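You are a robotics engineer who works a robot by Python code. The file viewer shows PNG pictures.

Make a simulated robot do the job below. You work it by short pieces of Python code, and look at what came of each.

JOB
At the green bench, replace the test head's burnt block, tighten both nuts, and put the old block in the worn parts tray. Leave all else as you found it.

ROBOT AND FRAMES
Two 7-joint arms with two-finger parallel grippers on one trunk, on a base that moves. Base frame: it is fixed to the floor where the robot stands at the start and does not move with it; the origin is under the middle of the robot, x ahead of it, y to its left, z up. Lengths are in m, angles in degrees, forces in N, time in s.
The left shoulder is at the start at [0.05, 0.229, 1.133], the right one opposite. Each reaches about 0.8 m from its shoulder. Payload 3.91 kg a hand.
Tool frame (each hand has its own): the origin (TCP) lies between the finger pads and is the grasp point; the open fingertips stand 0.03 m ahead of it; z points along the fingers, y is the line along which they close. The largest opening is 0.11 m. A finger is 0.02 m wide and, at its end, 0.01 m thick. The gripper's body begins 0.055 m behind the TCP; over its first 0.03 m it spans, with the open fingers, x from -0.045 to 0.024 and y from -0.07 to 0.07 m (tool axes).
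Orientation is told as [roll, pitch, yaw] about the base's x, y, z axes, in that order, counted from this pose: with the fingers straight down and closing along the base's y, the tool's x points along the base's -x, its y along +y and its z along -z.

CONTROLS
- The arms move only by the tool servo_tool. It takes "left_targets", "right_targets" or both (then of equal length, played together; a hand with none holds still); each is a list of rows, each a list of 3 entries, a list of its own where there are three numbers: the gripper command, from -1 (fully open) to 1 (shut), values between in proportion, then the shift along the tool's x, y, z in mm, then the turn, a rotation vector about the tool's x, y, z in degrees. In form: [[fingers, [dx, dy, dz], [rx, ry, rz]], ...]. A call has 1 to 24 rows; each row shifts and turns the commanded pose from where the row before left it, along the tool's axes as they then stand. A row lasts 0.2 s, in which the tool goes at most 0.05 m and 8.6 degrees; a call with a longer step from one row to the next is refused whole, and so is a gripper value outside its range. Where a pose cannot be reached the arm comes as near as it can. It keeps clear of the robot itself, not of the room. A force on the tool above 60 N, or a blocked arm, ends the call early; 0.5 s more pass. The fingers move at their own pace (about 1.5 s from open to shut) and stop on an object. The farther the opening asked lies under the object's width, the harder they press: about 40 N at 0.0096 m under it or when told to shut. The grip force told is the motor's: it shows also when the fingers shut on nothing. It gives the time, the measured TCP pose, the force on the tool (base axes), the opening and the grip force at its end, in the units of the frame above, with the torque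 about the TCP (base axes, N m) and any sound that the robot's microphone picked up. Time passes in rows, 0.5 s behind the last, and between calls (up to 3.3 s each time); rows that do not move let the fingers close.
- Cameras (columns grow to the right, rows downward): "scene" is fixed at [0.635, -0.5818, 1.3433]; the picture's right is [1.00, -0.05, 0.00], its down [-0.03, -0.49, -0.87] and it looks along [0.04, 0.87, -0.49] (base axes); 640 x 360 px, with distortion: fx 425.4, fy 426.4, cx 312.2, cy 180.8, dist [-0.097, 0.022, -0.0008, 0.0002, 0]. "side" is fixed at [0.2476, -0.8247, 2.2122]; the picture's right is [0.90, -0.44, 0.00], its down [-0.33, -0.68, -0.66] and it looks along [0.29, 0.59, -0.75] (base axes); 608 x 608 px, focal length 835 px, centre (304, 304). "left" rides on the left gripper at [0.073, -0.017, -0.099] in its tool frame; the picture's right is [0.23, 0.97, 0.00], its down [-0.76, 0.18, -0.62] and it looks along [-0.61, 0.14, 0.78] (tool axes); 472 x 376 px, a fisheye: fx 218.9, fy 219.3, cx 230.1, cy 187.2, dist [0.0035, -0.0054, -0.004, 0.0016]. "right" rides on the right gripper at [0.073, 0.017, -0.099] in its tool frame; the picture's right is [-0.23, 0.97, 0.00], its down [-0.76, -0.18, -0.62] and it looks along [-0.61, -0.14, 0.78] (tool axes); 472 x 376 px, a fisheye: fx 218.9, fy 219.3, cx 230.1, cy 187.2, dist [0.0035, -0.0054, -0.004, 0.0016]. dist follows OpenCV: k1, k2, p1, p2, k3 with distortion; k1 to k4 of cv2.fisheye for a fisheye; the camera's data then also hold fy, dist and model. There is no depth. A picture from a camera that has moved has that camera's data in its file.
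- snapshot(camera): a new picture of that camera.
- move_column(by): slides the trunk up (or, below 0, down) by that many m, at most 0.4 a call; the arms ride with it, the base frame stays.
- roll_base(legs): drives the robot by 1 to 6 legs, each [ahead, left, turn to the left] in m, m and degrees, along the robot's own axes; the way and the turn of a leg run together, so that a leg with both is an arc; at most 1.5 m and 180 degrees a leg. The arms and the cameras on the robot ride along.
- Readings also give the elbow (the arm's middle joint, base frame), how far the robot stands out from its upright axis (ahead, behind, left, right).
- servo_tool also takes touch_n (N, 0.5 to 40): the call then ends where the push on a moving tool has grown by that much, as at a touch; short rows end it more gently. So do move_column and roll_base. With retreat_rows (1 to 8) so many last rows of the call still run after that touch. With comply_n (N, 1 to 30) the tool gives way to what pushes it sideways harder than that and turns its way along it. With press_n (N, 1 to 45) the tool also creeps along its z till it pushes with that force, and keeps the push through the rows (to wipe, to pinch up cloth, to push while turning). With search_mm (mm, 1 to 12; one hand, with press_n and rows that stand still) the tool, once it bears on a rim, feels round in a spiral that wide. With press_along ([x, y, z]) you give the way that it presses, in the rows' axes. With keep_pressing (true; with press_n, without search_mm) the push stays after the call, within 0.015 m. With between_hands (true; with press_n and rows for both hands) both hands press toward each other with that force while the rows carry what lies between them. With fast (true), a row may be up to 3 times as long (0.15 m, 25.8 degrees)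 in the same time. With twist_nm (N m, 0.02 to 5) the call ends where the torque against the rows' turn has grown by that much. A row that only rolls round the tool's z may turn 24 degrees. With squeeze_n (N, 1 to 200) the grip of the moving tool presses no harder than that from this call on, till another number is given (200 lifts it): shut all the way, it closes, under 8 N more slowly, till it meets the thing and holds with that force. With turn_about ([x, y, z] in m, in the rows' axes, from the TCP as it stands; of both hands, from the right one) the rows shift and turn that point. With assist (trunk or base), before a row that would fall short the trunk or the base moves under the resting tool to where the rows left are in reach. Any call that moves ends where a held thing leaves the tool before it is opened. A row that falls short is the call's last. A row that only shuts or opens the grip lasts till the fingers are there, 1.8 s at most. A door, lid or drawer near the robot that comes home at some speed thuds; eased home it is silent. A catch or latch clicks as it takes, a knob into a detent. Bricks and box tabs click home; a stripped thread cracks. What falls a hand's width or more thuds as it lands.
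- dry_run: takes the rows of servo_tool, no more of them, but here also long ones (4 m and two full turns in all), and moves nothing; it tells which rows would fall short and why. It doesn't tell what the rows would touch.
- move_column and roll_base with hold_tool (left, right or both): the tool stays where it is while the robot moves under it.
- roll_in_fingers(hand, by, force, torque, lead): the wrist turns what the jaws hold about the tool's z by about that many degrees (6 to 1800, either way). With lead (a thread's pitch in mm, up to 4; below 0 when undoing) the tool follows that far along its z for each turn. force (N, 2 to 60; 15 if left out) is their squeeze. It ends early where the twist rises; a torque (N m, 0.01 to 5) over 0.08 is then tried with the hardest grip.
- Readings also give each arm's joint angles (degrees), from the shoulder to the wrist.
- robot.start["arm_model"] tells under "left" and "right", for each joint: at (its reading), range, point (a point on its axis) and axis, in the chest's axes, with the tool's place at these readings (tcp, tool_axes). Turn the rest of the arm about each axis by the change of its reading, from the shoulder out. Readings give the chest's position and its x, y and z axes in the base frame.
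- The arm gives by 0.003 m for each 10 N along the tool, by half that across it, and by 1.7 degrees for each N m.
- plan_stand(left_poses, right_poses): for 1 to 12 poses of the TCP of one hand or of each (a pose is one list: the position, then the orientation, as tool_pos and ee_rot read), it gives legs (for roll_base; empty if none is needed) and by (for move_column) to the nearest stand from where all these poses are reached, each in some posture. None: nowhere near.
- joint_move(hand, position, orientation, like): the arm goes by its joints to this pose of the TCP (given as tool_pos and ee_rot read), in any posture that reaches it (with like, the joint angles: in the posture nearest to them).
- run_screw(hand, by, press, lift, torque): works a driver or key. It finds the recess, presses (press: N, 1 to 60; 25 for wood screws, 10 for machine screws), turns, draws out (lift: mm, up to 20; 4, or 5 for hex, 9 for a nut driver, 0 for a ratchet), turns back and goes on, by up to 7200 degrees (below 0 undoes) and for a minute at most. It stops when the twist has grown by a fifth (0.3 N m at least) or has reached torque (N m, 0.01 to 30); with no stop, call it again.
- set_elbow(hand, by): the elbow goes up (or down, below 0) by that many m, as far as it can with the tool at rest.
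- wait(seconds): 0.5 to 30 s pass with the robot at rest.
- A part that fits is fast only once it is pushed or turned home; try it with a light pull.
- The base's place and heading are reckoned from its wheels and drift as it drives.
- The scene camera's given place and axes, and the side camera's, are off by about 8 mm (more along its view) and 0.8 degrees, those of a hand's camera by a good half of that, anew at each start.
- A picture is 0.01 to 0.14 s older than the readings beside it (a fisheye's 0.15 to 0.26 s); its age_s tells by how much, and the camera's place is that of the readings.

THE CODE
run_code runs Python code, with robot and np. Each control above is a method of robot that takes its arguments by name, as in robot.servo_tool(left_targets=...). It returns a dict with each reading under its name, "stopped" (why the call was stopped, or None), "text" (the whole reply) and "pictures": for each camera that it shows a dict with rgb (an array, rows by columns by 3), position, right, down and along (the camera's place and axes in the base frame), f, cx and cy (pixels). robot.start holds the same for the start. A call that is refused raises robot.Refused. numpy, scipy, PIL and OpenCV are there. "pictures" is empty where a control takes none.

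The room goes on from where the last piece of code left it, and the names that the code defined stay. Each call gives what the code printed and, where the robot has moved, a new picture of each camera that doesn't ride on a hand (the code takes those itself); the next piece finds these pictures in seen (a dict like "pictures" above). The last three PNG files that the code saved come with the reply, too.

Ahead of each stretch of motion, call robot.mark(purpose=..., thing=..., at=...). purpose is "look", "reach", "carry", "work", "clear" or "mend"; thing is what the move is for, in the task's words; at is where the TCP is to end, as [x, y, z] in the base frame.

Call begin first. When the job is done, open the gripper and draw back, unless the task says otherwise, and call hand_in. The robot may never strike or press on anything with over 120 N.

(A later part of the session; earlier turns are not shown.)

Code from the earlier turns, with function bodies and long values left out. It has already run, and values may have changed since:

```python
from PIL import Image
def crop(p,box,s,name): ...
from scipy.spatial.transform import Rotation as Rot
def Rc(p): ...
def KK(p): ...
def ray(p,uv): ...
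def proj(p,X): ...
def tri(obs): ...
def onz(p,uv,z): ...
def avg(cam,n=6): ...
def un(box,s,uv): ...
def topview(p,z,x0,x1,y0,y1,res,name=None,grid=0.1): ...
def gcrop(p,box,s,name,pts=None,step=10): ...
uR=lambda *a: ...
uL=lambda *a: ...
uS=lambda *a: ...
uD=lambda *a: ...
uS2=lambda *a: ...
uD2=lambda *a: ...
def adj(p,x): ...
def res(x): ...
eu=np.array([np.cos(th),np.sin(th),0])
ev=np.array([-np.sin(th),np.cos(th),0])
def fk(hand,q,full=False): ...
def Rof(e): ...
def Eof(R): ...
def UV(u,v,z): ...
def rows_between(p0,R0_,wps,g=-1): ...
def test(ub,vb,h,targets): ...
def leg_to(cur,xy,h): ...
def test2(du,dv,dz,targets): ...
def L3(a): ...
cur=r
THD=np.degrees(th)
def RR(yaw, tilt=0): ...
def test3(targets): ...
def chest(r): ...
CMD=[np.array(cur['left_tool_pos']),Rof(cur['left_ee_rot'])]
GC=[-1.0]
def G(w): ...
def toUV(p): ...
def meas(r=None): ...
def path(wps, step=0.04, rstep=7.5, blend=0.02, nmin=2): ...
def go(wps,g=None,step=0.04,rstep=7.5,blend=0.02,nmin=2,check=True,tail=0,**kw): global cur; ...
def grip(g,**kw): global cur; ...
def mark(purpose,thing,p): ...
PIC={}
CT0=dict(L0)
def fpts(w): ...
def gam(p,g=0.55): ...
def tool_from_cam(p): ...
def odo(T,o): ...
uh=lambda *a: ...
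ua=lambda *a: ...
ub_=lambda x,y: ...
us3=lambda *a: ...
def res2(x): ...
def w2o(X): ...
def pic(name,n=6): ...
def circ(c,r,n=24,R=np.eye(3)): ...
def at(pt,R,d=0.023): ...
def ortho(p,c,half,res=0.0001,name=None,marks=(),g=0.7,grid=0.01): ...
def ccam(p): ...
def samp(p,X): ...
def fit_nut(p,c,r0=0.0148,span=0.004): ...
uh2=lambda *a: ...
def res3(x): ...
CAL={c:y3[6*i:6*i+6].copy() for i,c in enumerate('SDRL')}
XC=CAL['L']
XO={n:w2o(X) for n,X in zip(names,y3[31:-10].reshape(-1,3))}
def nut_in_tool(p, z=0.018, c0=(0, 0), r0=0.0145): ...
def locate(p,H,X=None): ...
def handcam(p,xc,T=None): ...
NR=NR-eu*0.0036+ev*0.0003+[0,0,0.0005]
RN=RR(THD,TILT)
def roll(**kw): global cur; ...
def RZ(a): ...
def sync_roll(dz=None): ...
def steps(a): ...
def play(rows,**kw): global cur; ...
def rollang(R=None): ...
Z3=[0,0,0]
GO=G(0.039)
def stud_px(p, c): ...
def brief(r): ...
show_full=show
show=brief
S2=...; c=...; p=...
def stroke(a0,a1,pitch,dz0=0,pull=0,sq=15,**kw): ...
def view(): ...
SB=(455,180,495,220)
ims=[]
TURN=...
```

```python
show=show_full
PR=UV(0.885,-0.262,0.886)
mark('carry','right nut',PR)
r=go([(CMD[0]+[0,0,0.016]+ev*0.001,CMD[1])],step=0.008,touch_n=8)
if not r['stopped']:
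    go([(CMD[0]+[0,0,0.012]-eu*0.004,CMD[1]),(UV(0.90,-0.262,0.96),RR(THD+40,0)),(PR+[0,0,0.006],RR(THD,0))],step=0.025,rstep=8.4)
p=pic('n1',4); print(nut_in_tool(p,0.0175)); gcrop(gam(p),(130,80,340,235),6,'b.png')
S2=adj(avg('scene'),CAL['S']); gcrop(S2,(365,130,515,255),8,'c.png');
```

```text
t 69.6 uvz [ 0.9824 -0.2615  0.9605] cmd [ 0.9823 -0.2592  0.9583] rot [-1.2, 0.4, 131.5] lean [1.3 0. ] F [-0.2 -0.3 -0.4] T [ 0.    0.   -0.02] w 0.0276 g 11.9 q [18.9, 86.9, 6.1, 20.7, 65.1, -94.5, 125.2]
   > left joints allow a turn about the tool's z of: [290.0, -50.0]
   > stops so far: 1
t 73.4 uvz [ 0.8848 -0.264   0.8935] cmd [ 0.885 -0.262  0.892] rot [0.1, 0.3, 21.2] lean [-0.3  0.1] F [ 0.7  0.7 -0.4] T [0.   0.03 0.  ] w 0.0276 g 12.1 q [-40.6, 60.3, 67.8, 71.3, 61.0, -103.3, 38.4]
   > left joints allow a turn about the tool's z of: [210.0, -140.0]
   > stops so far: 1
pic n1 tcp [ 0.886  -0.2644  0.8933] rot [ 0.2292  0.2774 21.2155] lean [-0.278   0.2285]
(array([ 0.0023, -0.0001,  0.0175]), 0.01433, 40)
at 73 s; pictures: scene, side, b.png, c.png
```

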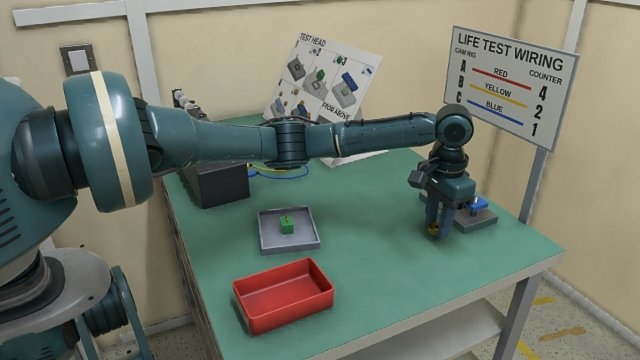

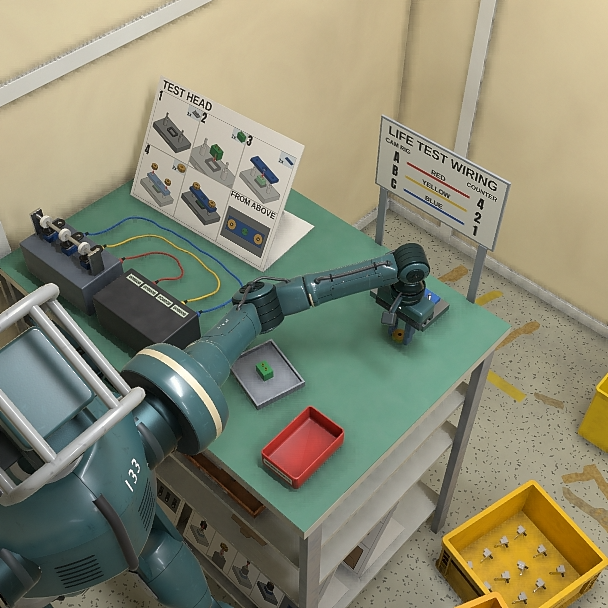

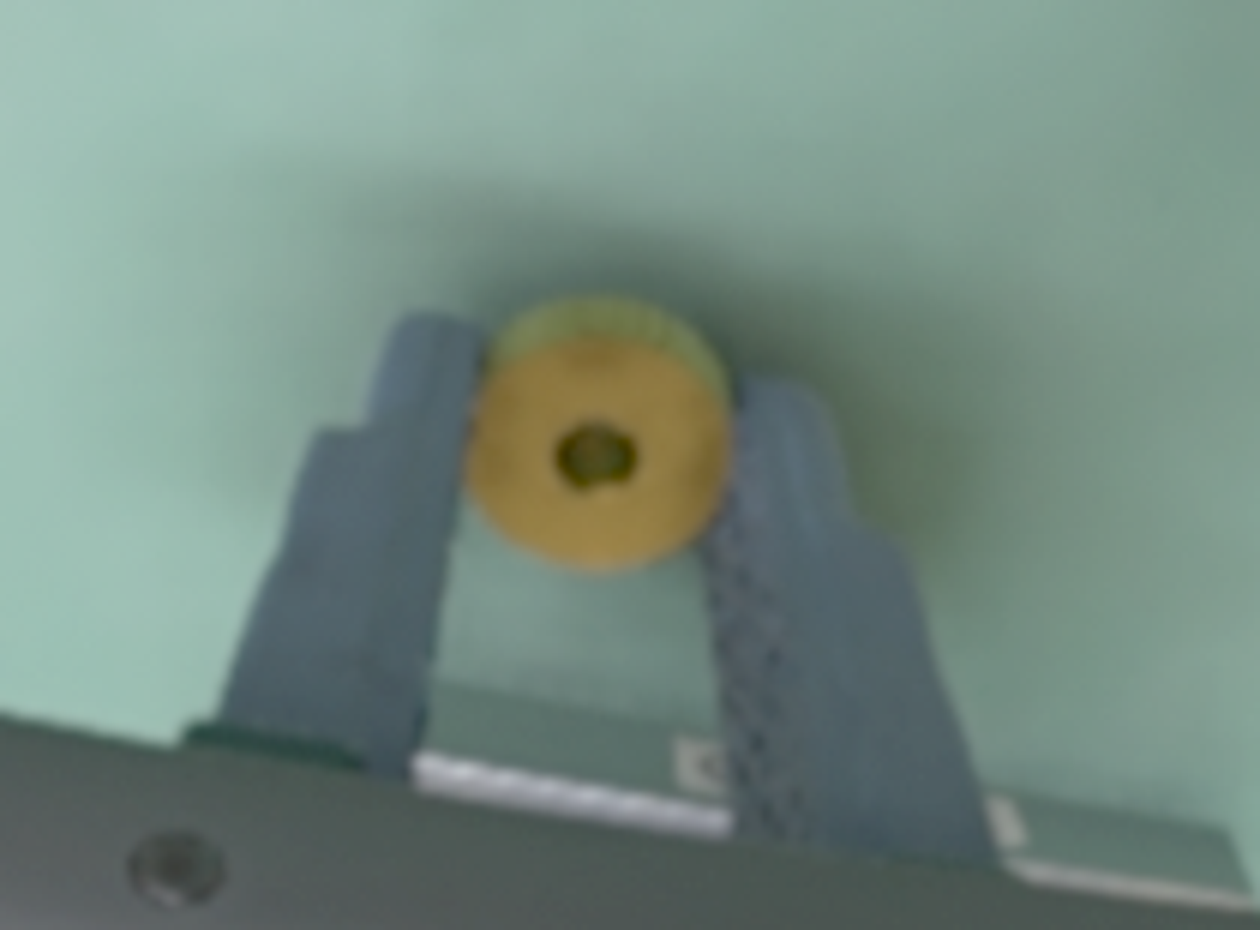

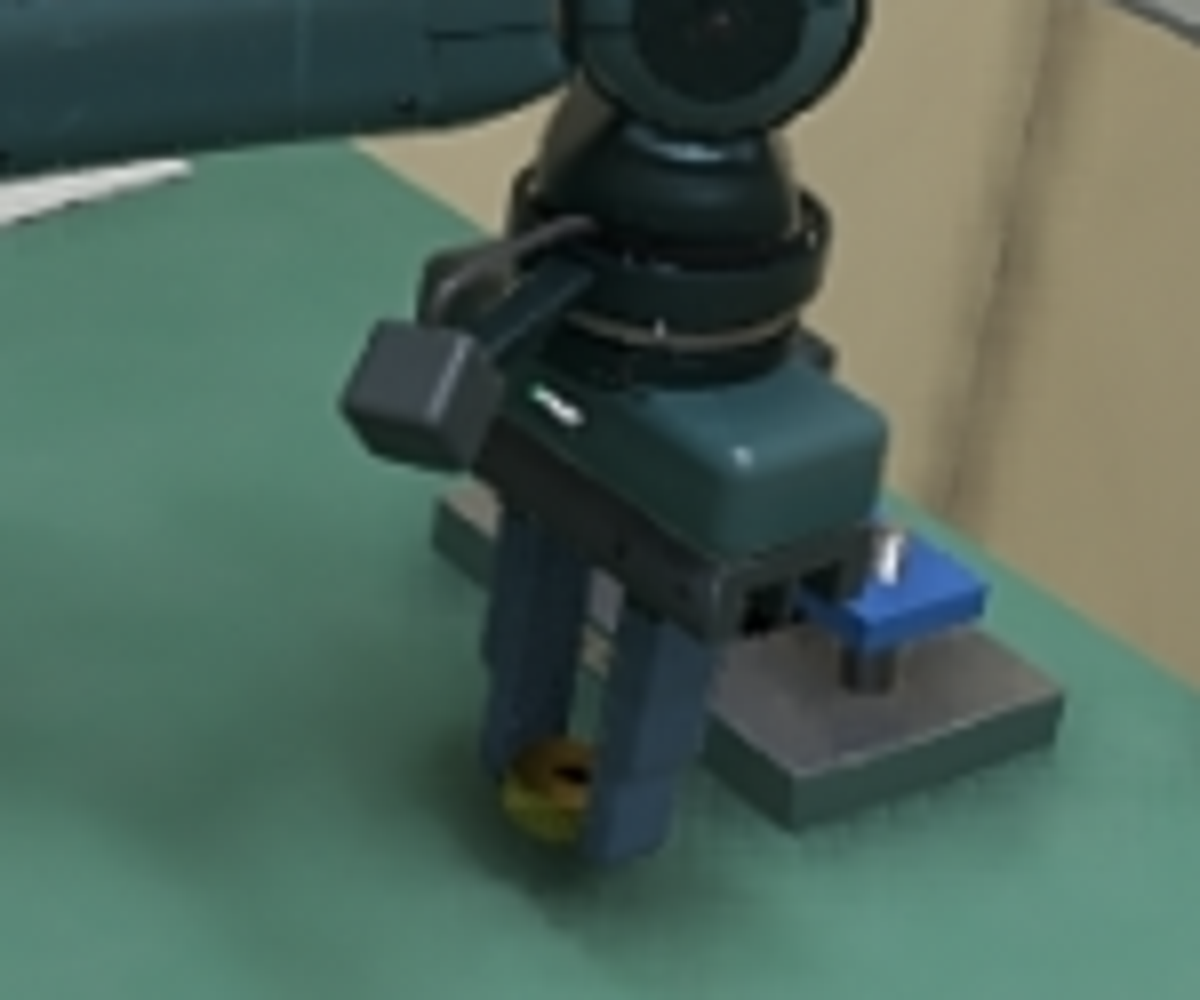

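```python
r=go([(CMD[0]-[0,0,0.012],CMD[1])],step=0.002,touch_n=2.5)
assert r['stopped']
grip(G(0.046))
p=pic('nR_down',4); c=nut_in_tool(p,0.0175); print(c)
PARK_R=dict(tp=p['tp'],meas=meas()[0],c=c[0]); gcrop(gam(p),(130,80,340,235),4,'a.png')
NL=NR+XO['nutL']-XO['nutR']
mark('reach','left nut',at(NL-[0,0,0.005],RN)[0])
up=at(NL+[0,0,0.013],RN@RZ(110))
go([(UV(0.887,-0.262,0.93),RR(THD-15,0)),(UV(0.93,-0.215,0.975),RR(THD-65,1.5)),up],step=0.03,rstep=8.4,blend=0.03)
p=pic('l1',4); print(nut_in_tool(p,0.036)); gcrop(gam(p),(0,0,472,300),3,'b.png')
S2=adj(avg('scene'),CAL['S']); gcrop(S2,(365,130,515,255),8,'c.png');
```

```text
t 75.5 uvz [ 0.886  -0.2636  0.8849] cmd [ 0.886  -0.2636  0.8849] rot [0.2, 0.3, 21.3] lean [-0.3  0.2] F [ 1.  -0.1  0.9] T [ 0.   -0.02 -0.02] w 0.0276 g 11.8 q [-40.1, 59.8, 66.5, 71.0, 60.8, -102.2, 38.3]
   > left joints allow a turn about the tool's z of: [210.0, -140.0]
   > stops so far: 1
   > stopped in row 8 (left hand): the force on the tool changed by as much as was asked; the commanded pose now lies on the row's line, as far along as the tool got
t 76.0 uvz [ 0.886  -0.2637  0.8849] cmd [ 0.886  -0.2636  0.8849] rot [0.2, 0.3, 21.3] lean [-0.3  0.2] F [-0.1 -0.1  0.6] T [-0.02  0.02 -0.01] w 0.0455 g 0.1 q [-40.1, 59.8, 66.5, 71.0, 60.8, -102.2, 38.3]
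   > left joints allow a turn about the tool's z of: [210.0, -140.0]
   > stops so far: 1
pic nR_down tcp [ 0.8851 -0.2642  0.8856] rot [ 0.2886  0.2731 21.3445] lean [-0.2746  0.2872]
(array([0.0027, 0.    , 0.0175]), 0.01452, 36)
t 79.5 uvz [ 0.9828 -0.165   0.9527] cmd [ 0.9841 -0.1655  0.9528] rot [1.4, 0.2, -89.0] lean [ 1.4 -0.3] F [-0.1 -0.2  0.4] T [-0.03 -0.03  0.05] w 0.0455 g 0.1 q [-52.2, 79.7, 89.1, 23.5, 53.9, -96.3, -104.1]
   > left joints allow a turn about the tool's z of: [70.0, -280.0]
   > stops so far: 1
pic l1 tcp [ 0.9829 -0.1657  0.9532] rot [  1.5306   0.2912 -88.9097] lean [ 1.5379 -0.2489]
(array([0.0021, 0.0003, 0.036 ]), 0.01534, 36)
at 79 s; pictures: scene, side, a.png, b.png, c.png
```

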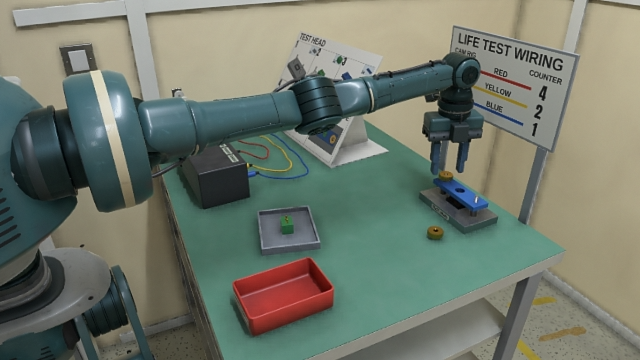

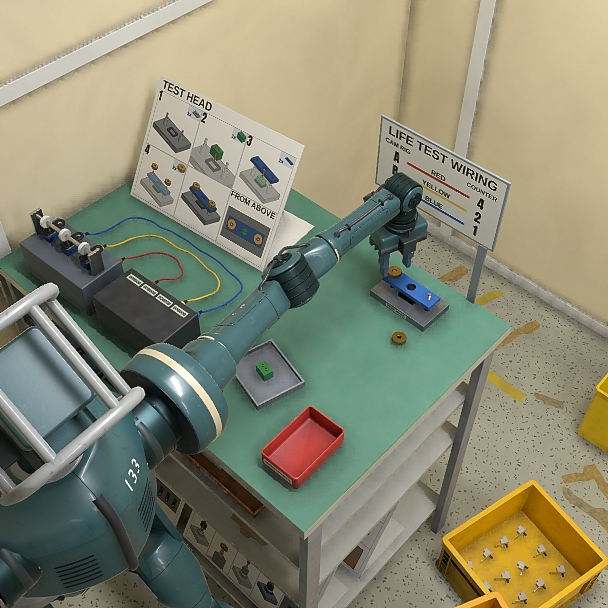

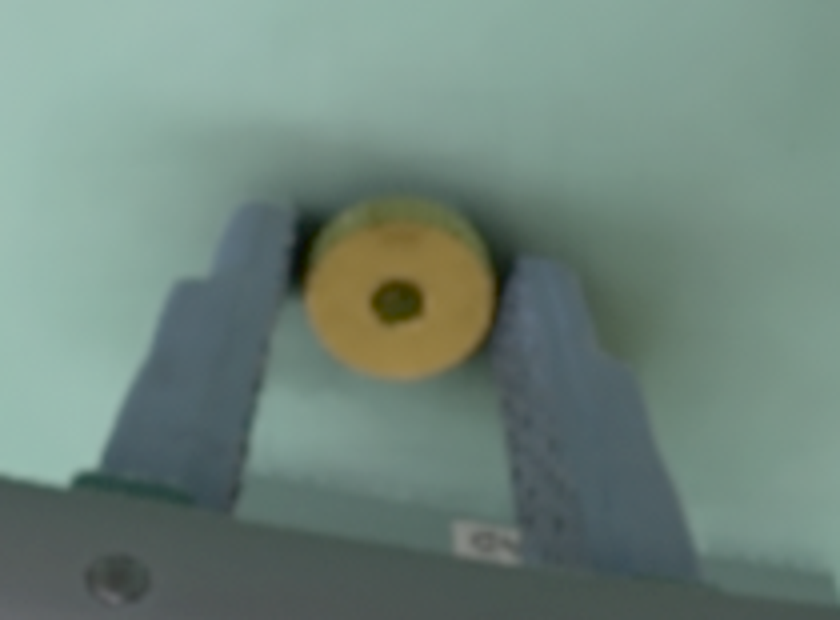

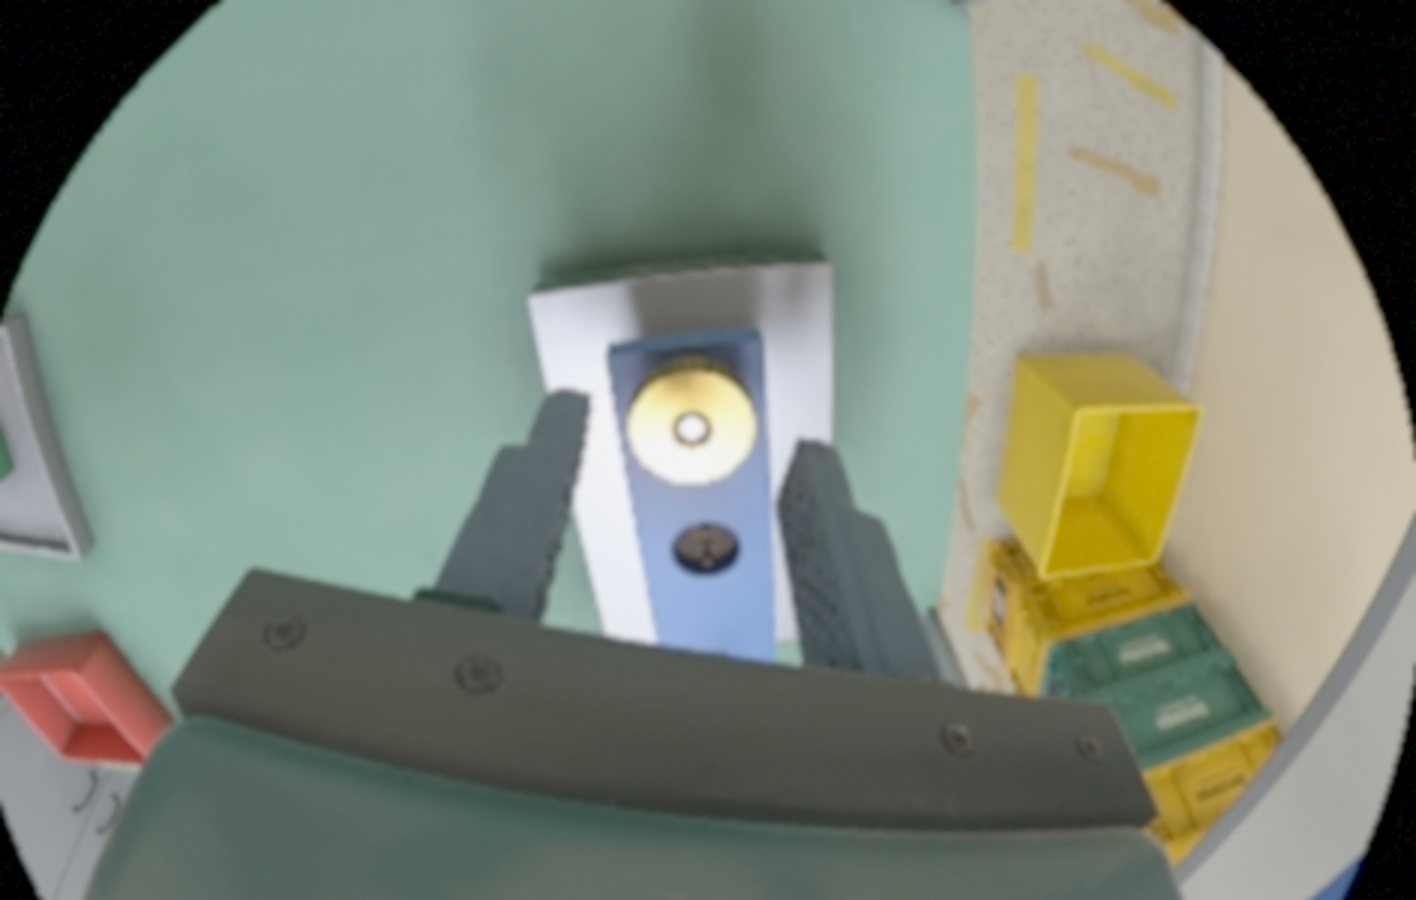

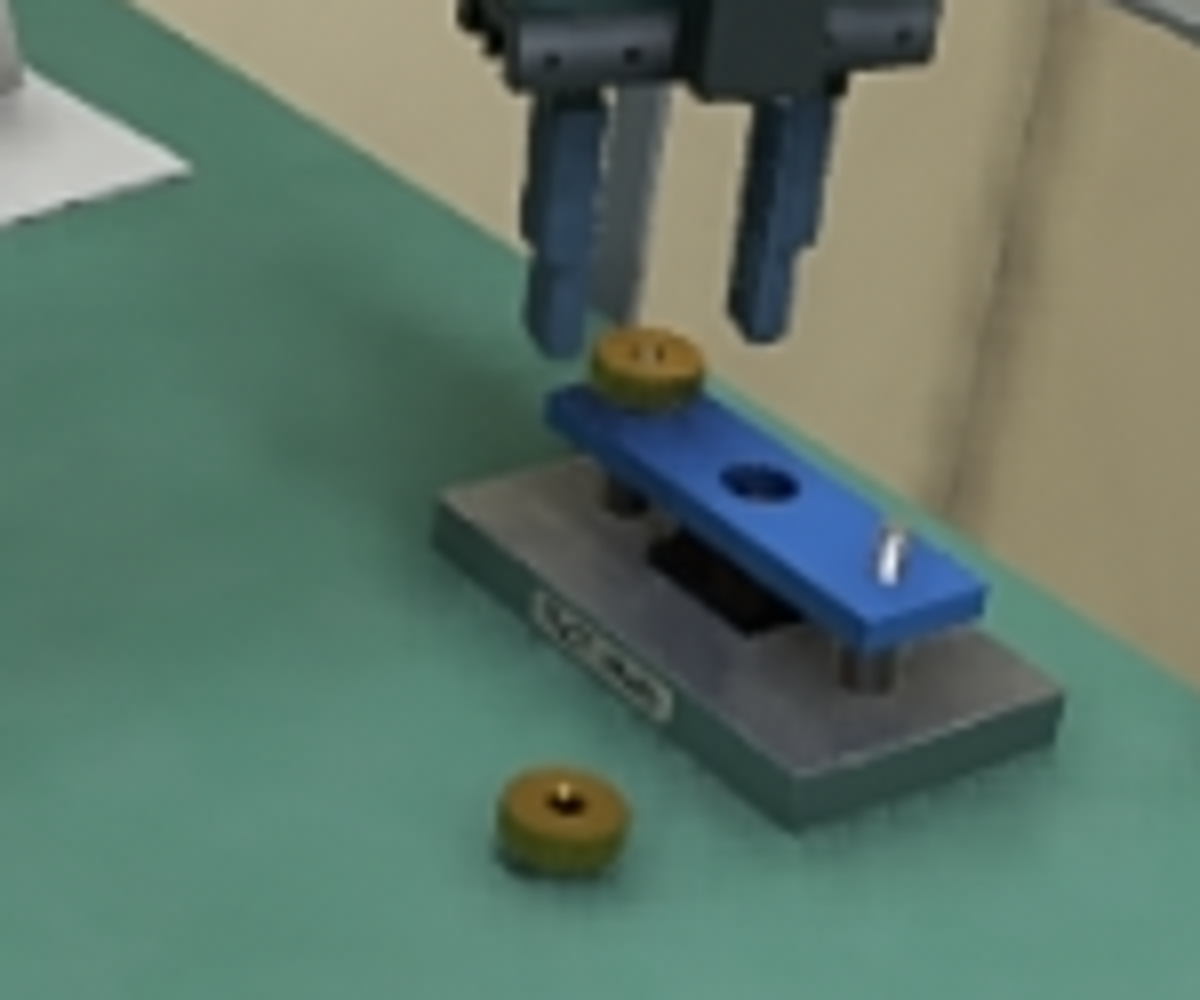

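```python
CTc=adj(CT0,XC)
c=onz(CTc,un((0,0),3,(692,428)),0.036); print(c)
d=CMD[1]@np.array([c[0],c[1],0]); d[2]=0; NL=NL+0.7*d; print(toUV(NL))
go([at(NL-[0,0,0.005],RN@RZ(110))],step=0.012,g=GO)
p=pic('l2',3); print(nut_in_tool(p,0.0175)); gcrop(gam(p,1),(130,80,340,235),5,'a.png',proj(CTc,[0,0,0.0175]))
mark('work','left nut',CMD[0])
r=play([[1,Z3,Z3],[1,Z3,[0,0,-2]],[1,Z3,[0,0,-3]]],squeeze_n=40)
p=pic('l3',3); print(nut_in_tool(p,0.0175)); gcrop(gam(p,1),(130,80,340,235),5,'b.png',proj(CTc,[0,0,0.0175]));
```

```text
[0.0029 0.0003 0.036 ]
[ 0.9856 -0.1636  0.9168]
t 80.4 uvz [ 0.9854 -0.1637  0.9338] cmd [ 0.985  -0.1636  0.9348] rot [1.4, 0.2, -89.0] lean [ 1.4 -0.3] F [-0.4 -0.3 -0.2] T [ 0.01  0.03 -0.01] w 0.0388 g 0.1 q [-48.5, 80.1, 81.4, 20.4, 57.3, -93.1, -105.2]
   > left joints allow a turn about the tool's z of: [70.0, -280.0]
   > stops so far: 1
pic l2 tcp [ 0.984  -0.1647  0.9326] rot [  1.405    0.3341 -88.9761] lean [ 1.4343 -0.1674]
(array([0.0005, 0.0006, 0.0175]), 0.01491, 25)
t 81.8 uvz [ 0.9834 -0.1637  0.9353] cmd [ 0.985  -0.1636  0.9348] rot [1.3, 0.3, -84.1] lean [ 1.3 -0.1] F [5.  0.5 1.7] T [-0.04  0.14 -0.04] w 0.0286 g 40.0 q [-48.4, 79.6, 82.1, 21.6, 56.4, -93.6, -99.8]
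   > left joints allow a turn about the tool's z of: [70.0, -270.0]
   > stops so far: 1
pic l3 tcp [ 0.9828 -0.1633  0.9352] rot [  1.5215   0.3986 -84.0804] lean [ 1.5726 -0.0125]
(array([-0.0006, -0.    ,  0.0175]), 0.01498, 31)
at 82 s; pictures: scene, side, a.png, b.png
```

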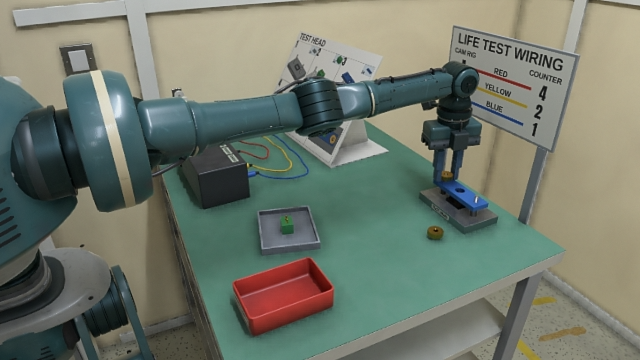

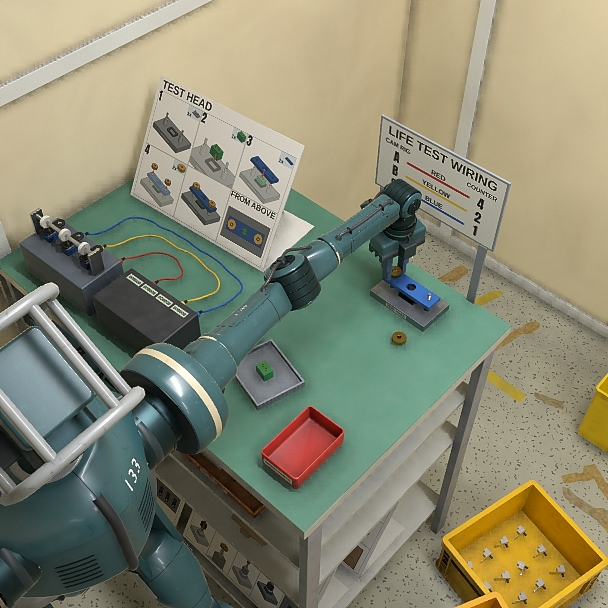

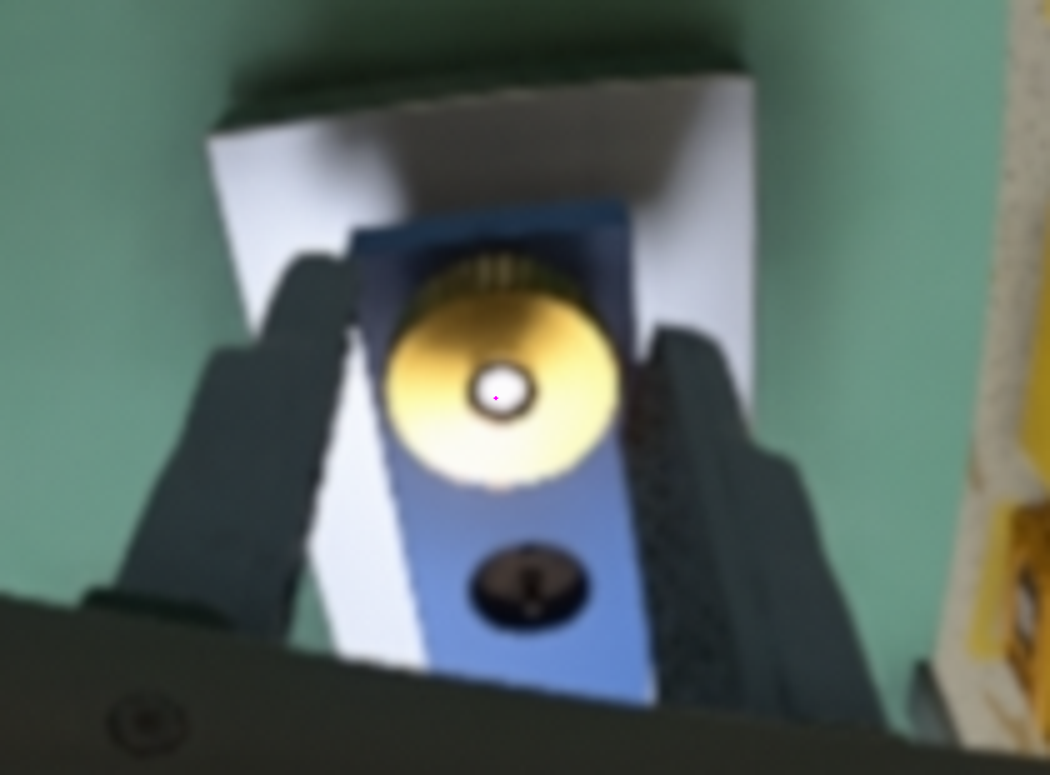

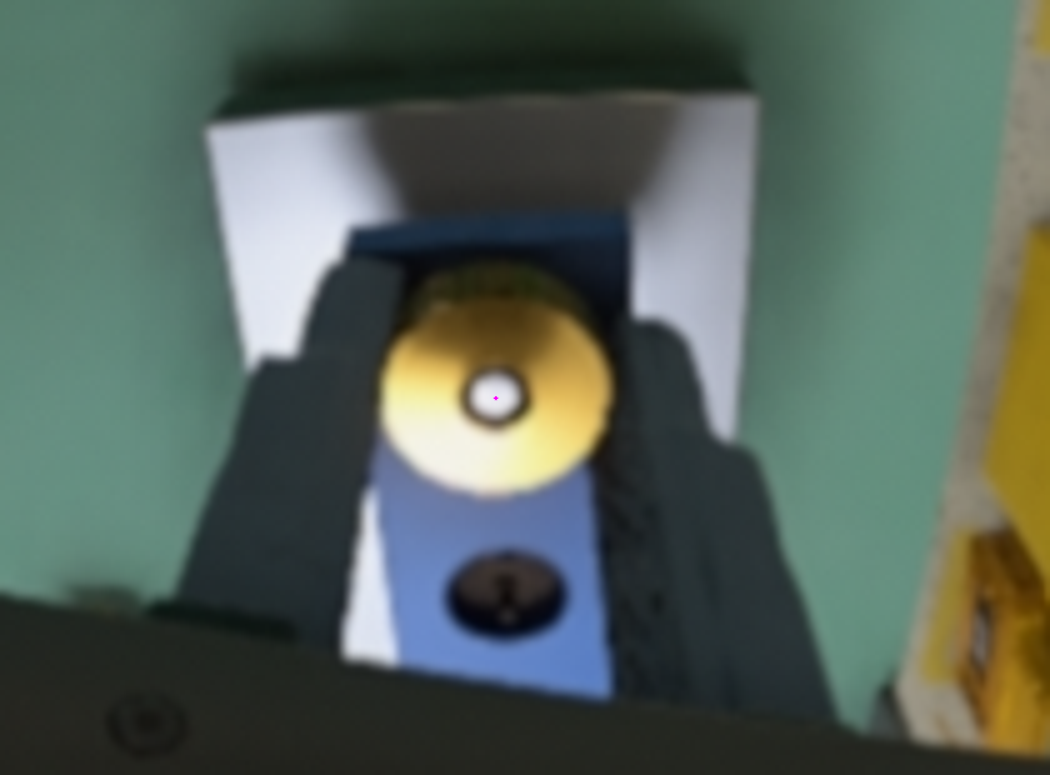

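```python
show=brief
r=play([[1,[0,0,a/360*1.25],[0,0,a]] for a in steps(-110-rollang())],squeeze_n=15)
SB=(426,155,466,195); ims=[view()]
for i in range(6):
    if r['stopped'] or np.linalg.norm(r['left_ft_force'])>14: break
    r=stroke(110,-110,1.25,pull=2 if i==5 else 0)
    v=view()
    if i in (2,5): ims.append(v)
Image.fromarray(np.hstack(ims)).save('a.png')
```

```text
t 84.3 uvz [ 0.9842 -0.1652  0.9351] cmdz 0.9356 F [ 2.4 -2.7  0.6] Tz -0.05 w 0.0288 q [-32.6, 78.7, 83.3, 22.7, 40.1, -96.2]  []
     (array([-0.0002, -0.0002,  0.0175]), 0.01486, 42) camz 0.9359
t 91.1 uvz [ 0.9831 -0.1652  0.9364] cmdz 0.9363 F [ 0.  -2.5 -1. ] Tz 0.03 w 0.0288 q [-31.4, 79.3, 82.2, 21.5, 39.6, -96.0]  []
     (array([-0.    , -0.0001,  0.0175]), 0.01488, 40) camz 0.9365
t 98.2 uvz [ 0.9835 -0.1639  0.9372] cmdz 0.9371 F [0.9 0.2 0.4] Tz -0.01 w 0.028 q [-30.7, 79.0, 84.0, 22.7, 37.2, -97.0]  []
     (array([ 0.0009, -0.0002,  0.0175]), 0.01487, 37) camz 0.9377
t 105.2 uvz [ 0.9843 -0.1642  0.9376] cmdz 0.9378 F [ 3.6 -3.2 -0.5] Tz 0.03 w 0.0277 q [-30.7, 78.8, 82.4, 22.1, 38.9, -96.1]  []
     (array([ 0.0002, -0.0003,  0.0175]), 0.01479, 35) camz 0.9380
t 112.6 uvz [ 0.984  -0.1646  0.9384] cmdz 0.9386 F [ 2.2 -3.4  1. ] Tz 0.01 w 0.0277 q [-30.2, 78.9, 82.7, 22.0, 38.2, -96.3]  []
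     (array([-0.0001, -0.0002,  0.0175]), 0.0148, 38) camz 0.9390
t 120.2 uvz [ 0.9837 -0.1639  0.9398] cmdz 0.9394 F [ 3.5 -3.9 -0.2] Tz 0.0 w 0.0277 q [-27.0, 78.5, 83.3, 22.9, 34.3, -97.0]  []
     (array([ 0.0006, -0.0002,  0.0175]), 0.01482, 32) camz 0.9402
t 127.0 uvz [ 0.983  -0.1649  0.9409] cmdz 0.9421 F [ 2.  -1.2 -0.7] Tz -0.01 w 0.0276 q [-24.5, 79.8, 83.3, 20.3, 31.9, -96.9]  []
     (array([ 0.0005, -0.0001,  0.0175]), 0.01456, 40) camz 0.9418
at 127 s; pictures: scene, side, a.png
```

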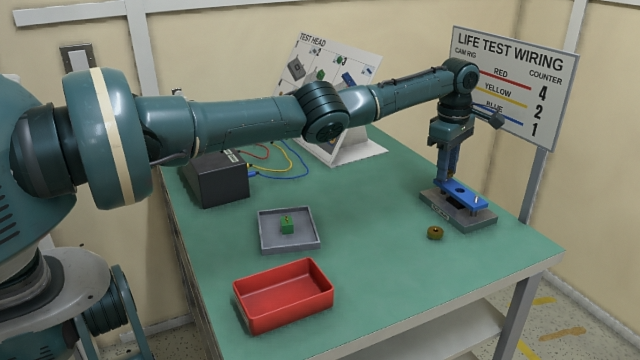

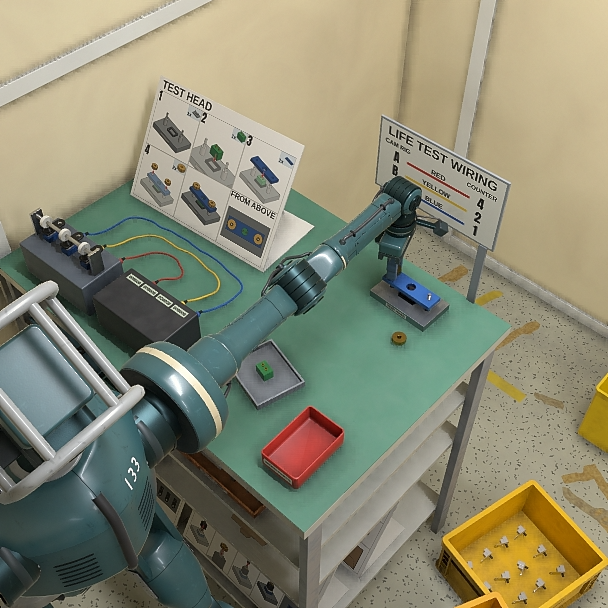

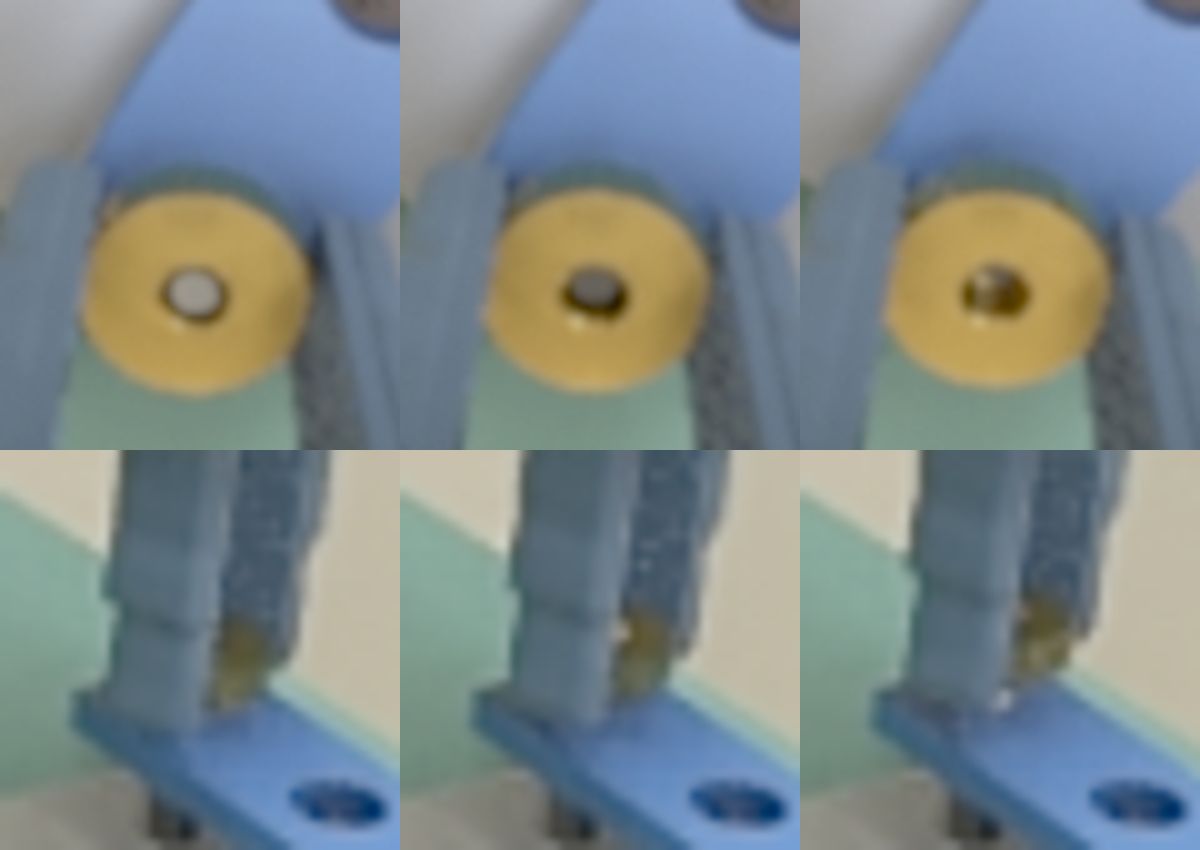

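```python
show=show_full
PL=UV(0.885,-0.166,0.885)
mark('carry','left nut',PL)
r=go([(CMD[0]+[0,0,0.016],CMD[1])],step=0.008,touch_n=8)
assert not r['stopped']
go([(CMD[0]+[0,0,0.012]-eu*0.004,CMD[1]),(UV(0.90,-0.166,0.96),RR(THD+40,0)),(PL+[0,0,0.004],RR(THD,0))],step=0.025,rstep=8.4)
r=go([(CMD[0]-[0,0,0.011],CMD[1])],step=0.002,touch_n=2.5)
assert r['stopped']
grip(G(0.046))
p=pic('nL_down',4); c=nut_in_tool(p,0.0175); print(c)
PARK_L=dict(tp=p['tp'],meas=meas()[0],c=c[0]); gcrop(gam(p),(130,80,340,235),4,'a.png')
HY=THD-1.2; RB=RR(HY-90,1.2); MID=(NL+NR)/2; print(toUV(MID))
def midz(z): return np.r_[MID[:2],z]
mark('reach','blue bar',at(midz(0.8975),RB)[0])
go([(UV(0.887,-0.167,0.93),RR(THD-15,0)),(UV(0.94,-0.195,0.975),RR(THD-60,1.2)),at(midz(0.928),RB)],g=G(0.06),step=0.03,rstep=8.4,blend=0.03)
p=pic('b1',4); gcrop(gam(p),(130,60,340,235),5,'b.png')
ortho(p,(0.984,-0.213,0.9027),(0.04,0.08),0.000125,'c.png',[(toUV(MID)[0],toUV(MID)[1],0.009)]);
```

```text
t 128.4 uvz [ 0.9841 -0.1628  0.9589] cmd [ 0.9848 -0.1636  0.9581] rot [-1.3, 0.6, 131.2] lean [ 1.4 -0.1] F [ 0.4  0.1 -0.2] T [ 0.02 -0.02 -0.03] w 0.0276 g 11.4 q [-26.3, 80.7, 87.4, 21.5, 29.5, -99.1, 111.6]
   > left joints allow a turn about the tool's z of: [280.0, -60.0]
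   > stops so far: 1
t 131.9 uvz [ 0.8828 -0.1662  0.8884] cmd [ 0.885 -0.166  0.889] rot [-0.2, 0.0, 21.0] lean [-0.  -0.2] F [-0.6  0.8 -0.8] T [-0.03 -0.02  0.02] w 0.0276 g 12.3 q [-47.7, 50.8, 81.7, 73.0, 57.1, -105.4, 26.4]
   > left joints allow a turn about the tool's z of: [200.0, -150.0]
   > stops so far: 1
t 133.7 uvz [ 0.8842 -0.1663  0.8834] cmd [ 0.8842 -0.1663  0.8834] rot [-0.2, 0.0, 21.3] lean [ 0.  -0.2] F [-0.5  0.1 -1.3] T [-0.   -0.03  0.01] w 0.0276 g 11.9 q [-47.3, 50.6, 80.9, 72.7, 56.9, -104.7, 26.4]
   > left joints allow a turn about the tool's z of: [200.0, -150.0]
   > stops so far: 1
   > stopped in row 6 (left hand): the force on the tool changed by as much as was asked; the commanded pose now lies on the row's line, as far along as the tool got
t 134.2 uvz [ 0.8842 -0.1663  0.8834] cmd [ 0.8842 -0.1663  0.8834] rot [-0.2, 0.0, 21.3] lean [ 0.  -0.2] F [-0.   0.2 -0.5] T [-0.04  0.01 -0.01] w 0.0459 g 0.0 q [-47.3, 50.6, 80.9, 72.7, 56.9, -104.7, 26.5]
   > left joints allow a turn about the tool's z of: [200.0, -150.0]
   > stops so far: 1
pic nL_down tcp [ 0.883  -0.1665  0.8838] rot [-0.1038 -0.0385 21.2921] lean [ 0.039  -0.1036]
(array([0.0009, 0.0001, 0.0175]), 0.01473, 35)
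[ 0.9844 -0.2119  0.9169]
t 137.3 uvz [ 0.9838 -0.2114  0.9502] cmd [ 0.9839 -0.2119  0.951 ] rot [1.2, -0.1, -70.4] lean [ 1.2 -0.1] F [0.2 0.5 0. ] T [ 0.02 -0.01 -0.04] w 0.0598 g 0.1 q [-45.5, 84.0, 72.2, 22.4, 63.8, -94.7, -80.5]
   > left joints allow a turn about the tool's z of: [90.0, -250.0]
   > stops so far: 1
pic b1 tcp [ 0.9831 -0.2125  0.9528] rot [  1.3097  -0.1387 -70.3775] lean [ 1.3057 -0.1714]
at 137 s; pictures: scene, side, a.png, b.png, c.png
```

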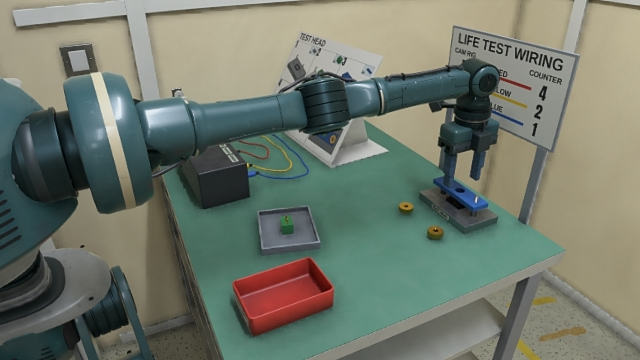

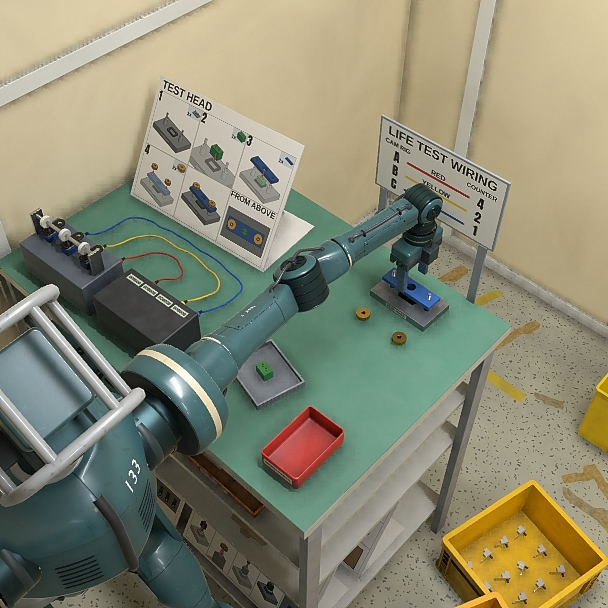

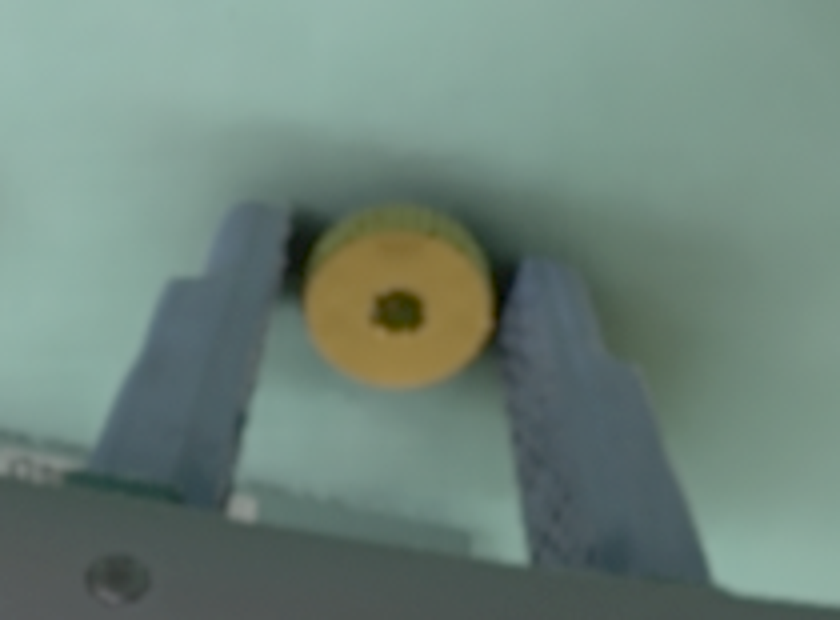

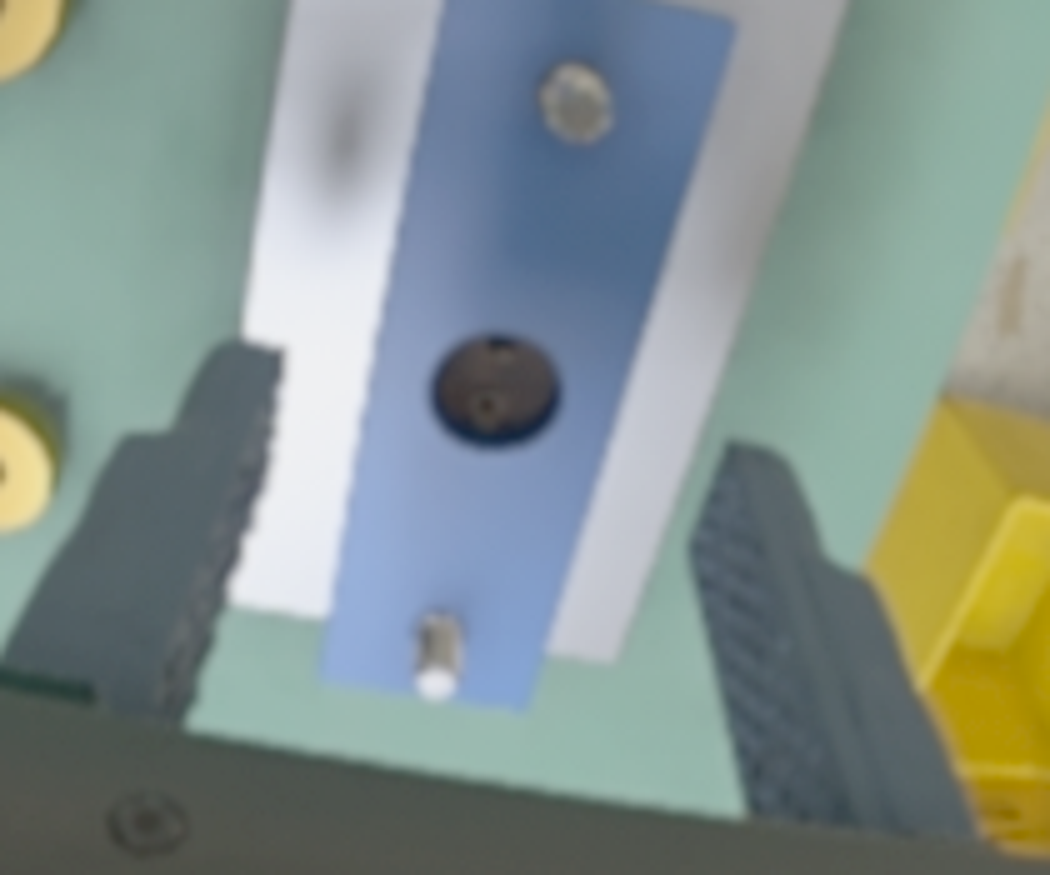

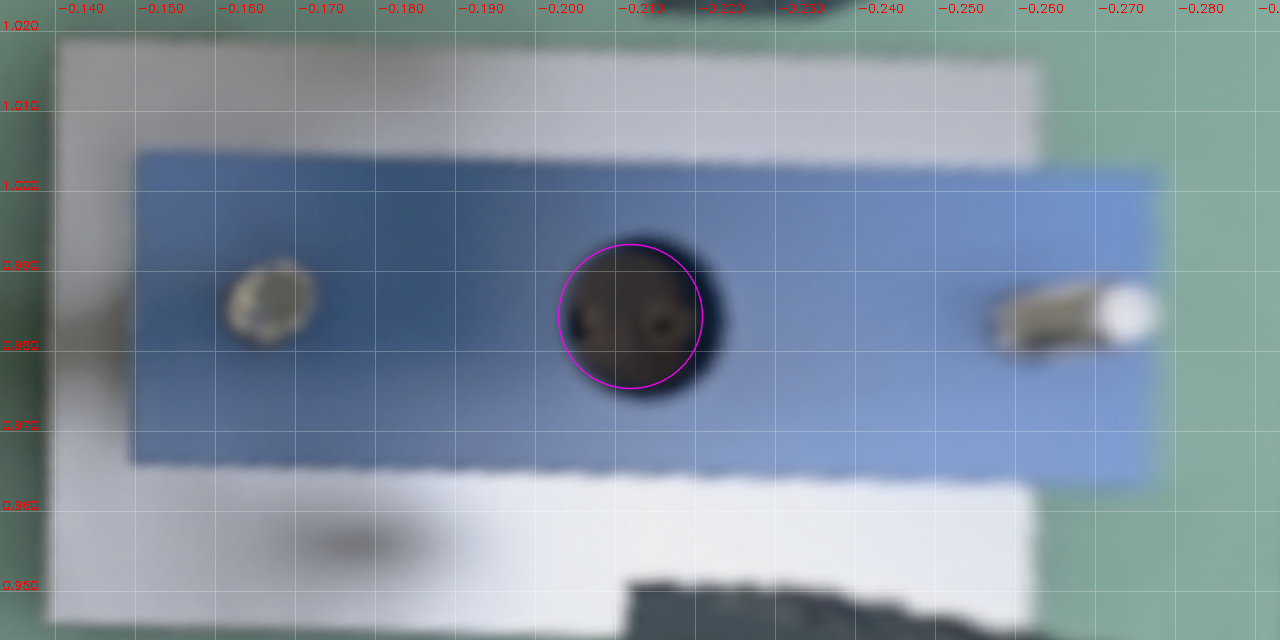

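```python
MID=MID-ev*0.0006
BARG=at(midz(0.9015),RB)
go([BARG],step=0.015,g=G(0.052))
grip(1,squeeze_n=25)
p=pic('b2',6); gcrop(gam(p),(130,50,340,235),5,'a.png'); BARM=meas()
PB=UV(0.80,-0.212,0.883)
mark('carry','blue bar',PB)
r=go([(CMD[0]+[0,0,0.03],CMD[1])],step=0.008,touch_n=10)
p=pic('b3',6); gcrop(gam(p),(130,50,340,235),5,'b.png')
S2=adj(avg('scene'),CAL['S']); gcrop(S2,(395,130,515,245),9,'c.png');
```

```text
t 138.5 uvz [ 0.9838 -0.2129  0.924 ] cmd [ 0.9839 -0.2125  0.9245] rot [1.2, -0.2, -70.4] lean [ 1.2 -0.2] F [ 0.1  0.2 -0.8] T [-0.02  0.02 -0.02] w 0.0537 g 0.1 q [-43.1, 82.8, 61.4, 22.7, 71.2, -90.8, -79.7]
   > left joints allow a turn about the tool's z of: [90.0, -250.0]
   > stops so far: 1
t 139.6 uvz [ 0.9839 -0.213   0.9239] cmd [ 0.9839 -0.2125  0.9245] rot [1.2, -0.2, -70.4] lean [ 1.2 -0.2] F [-0.2 -0.2 -0.3] T [ 0.04 -0.01  0.05] w 0.0395 g 23.3 q [-43.0, 82.8, 61.4, 22.7, 71.2, -90.7, -79.8]
   > left joints allow a turn about the tool's z of: [90.0, -250.0]
   > stops so far: 1
pic b2 tcp [ 0.9828 -0.2135  0.9249] rot [  1.2413  -0.1233 -70.3307] lean [ 1.2378 -0.1533]
t 141.4 uvz [ 0.9825 -0.2126  0.9558] cmd [ 0.9839 -0.2125  0.9545] rot [1.2, -0.2, -70.4] lean [ 1.2 -0.2] F [ 0.4  0.2 -0.6] T [-0.02 -0.   -0.01] w 0.0394 g 22.3 q [-44.4, 84.0, 73.0, 22.9, 61.9, -95.4, -80.4]
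   > left joints allow a turn about the tool's z of: [90.0, -250.0]
   > stops so far: 1
pic b3 tcp [ 0.9834 -0.2129  0.9554] rot [  1.2489  -0.1961 -70.3724] lean [ 1.2436 -0.2271]
at 141 s; pictures: scene, side, a.png, b.png, c.png
```

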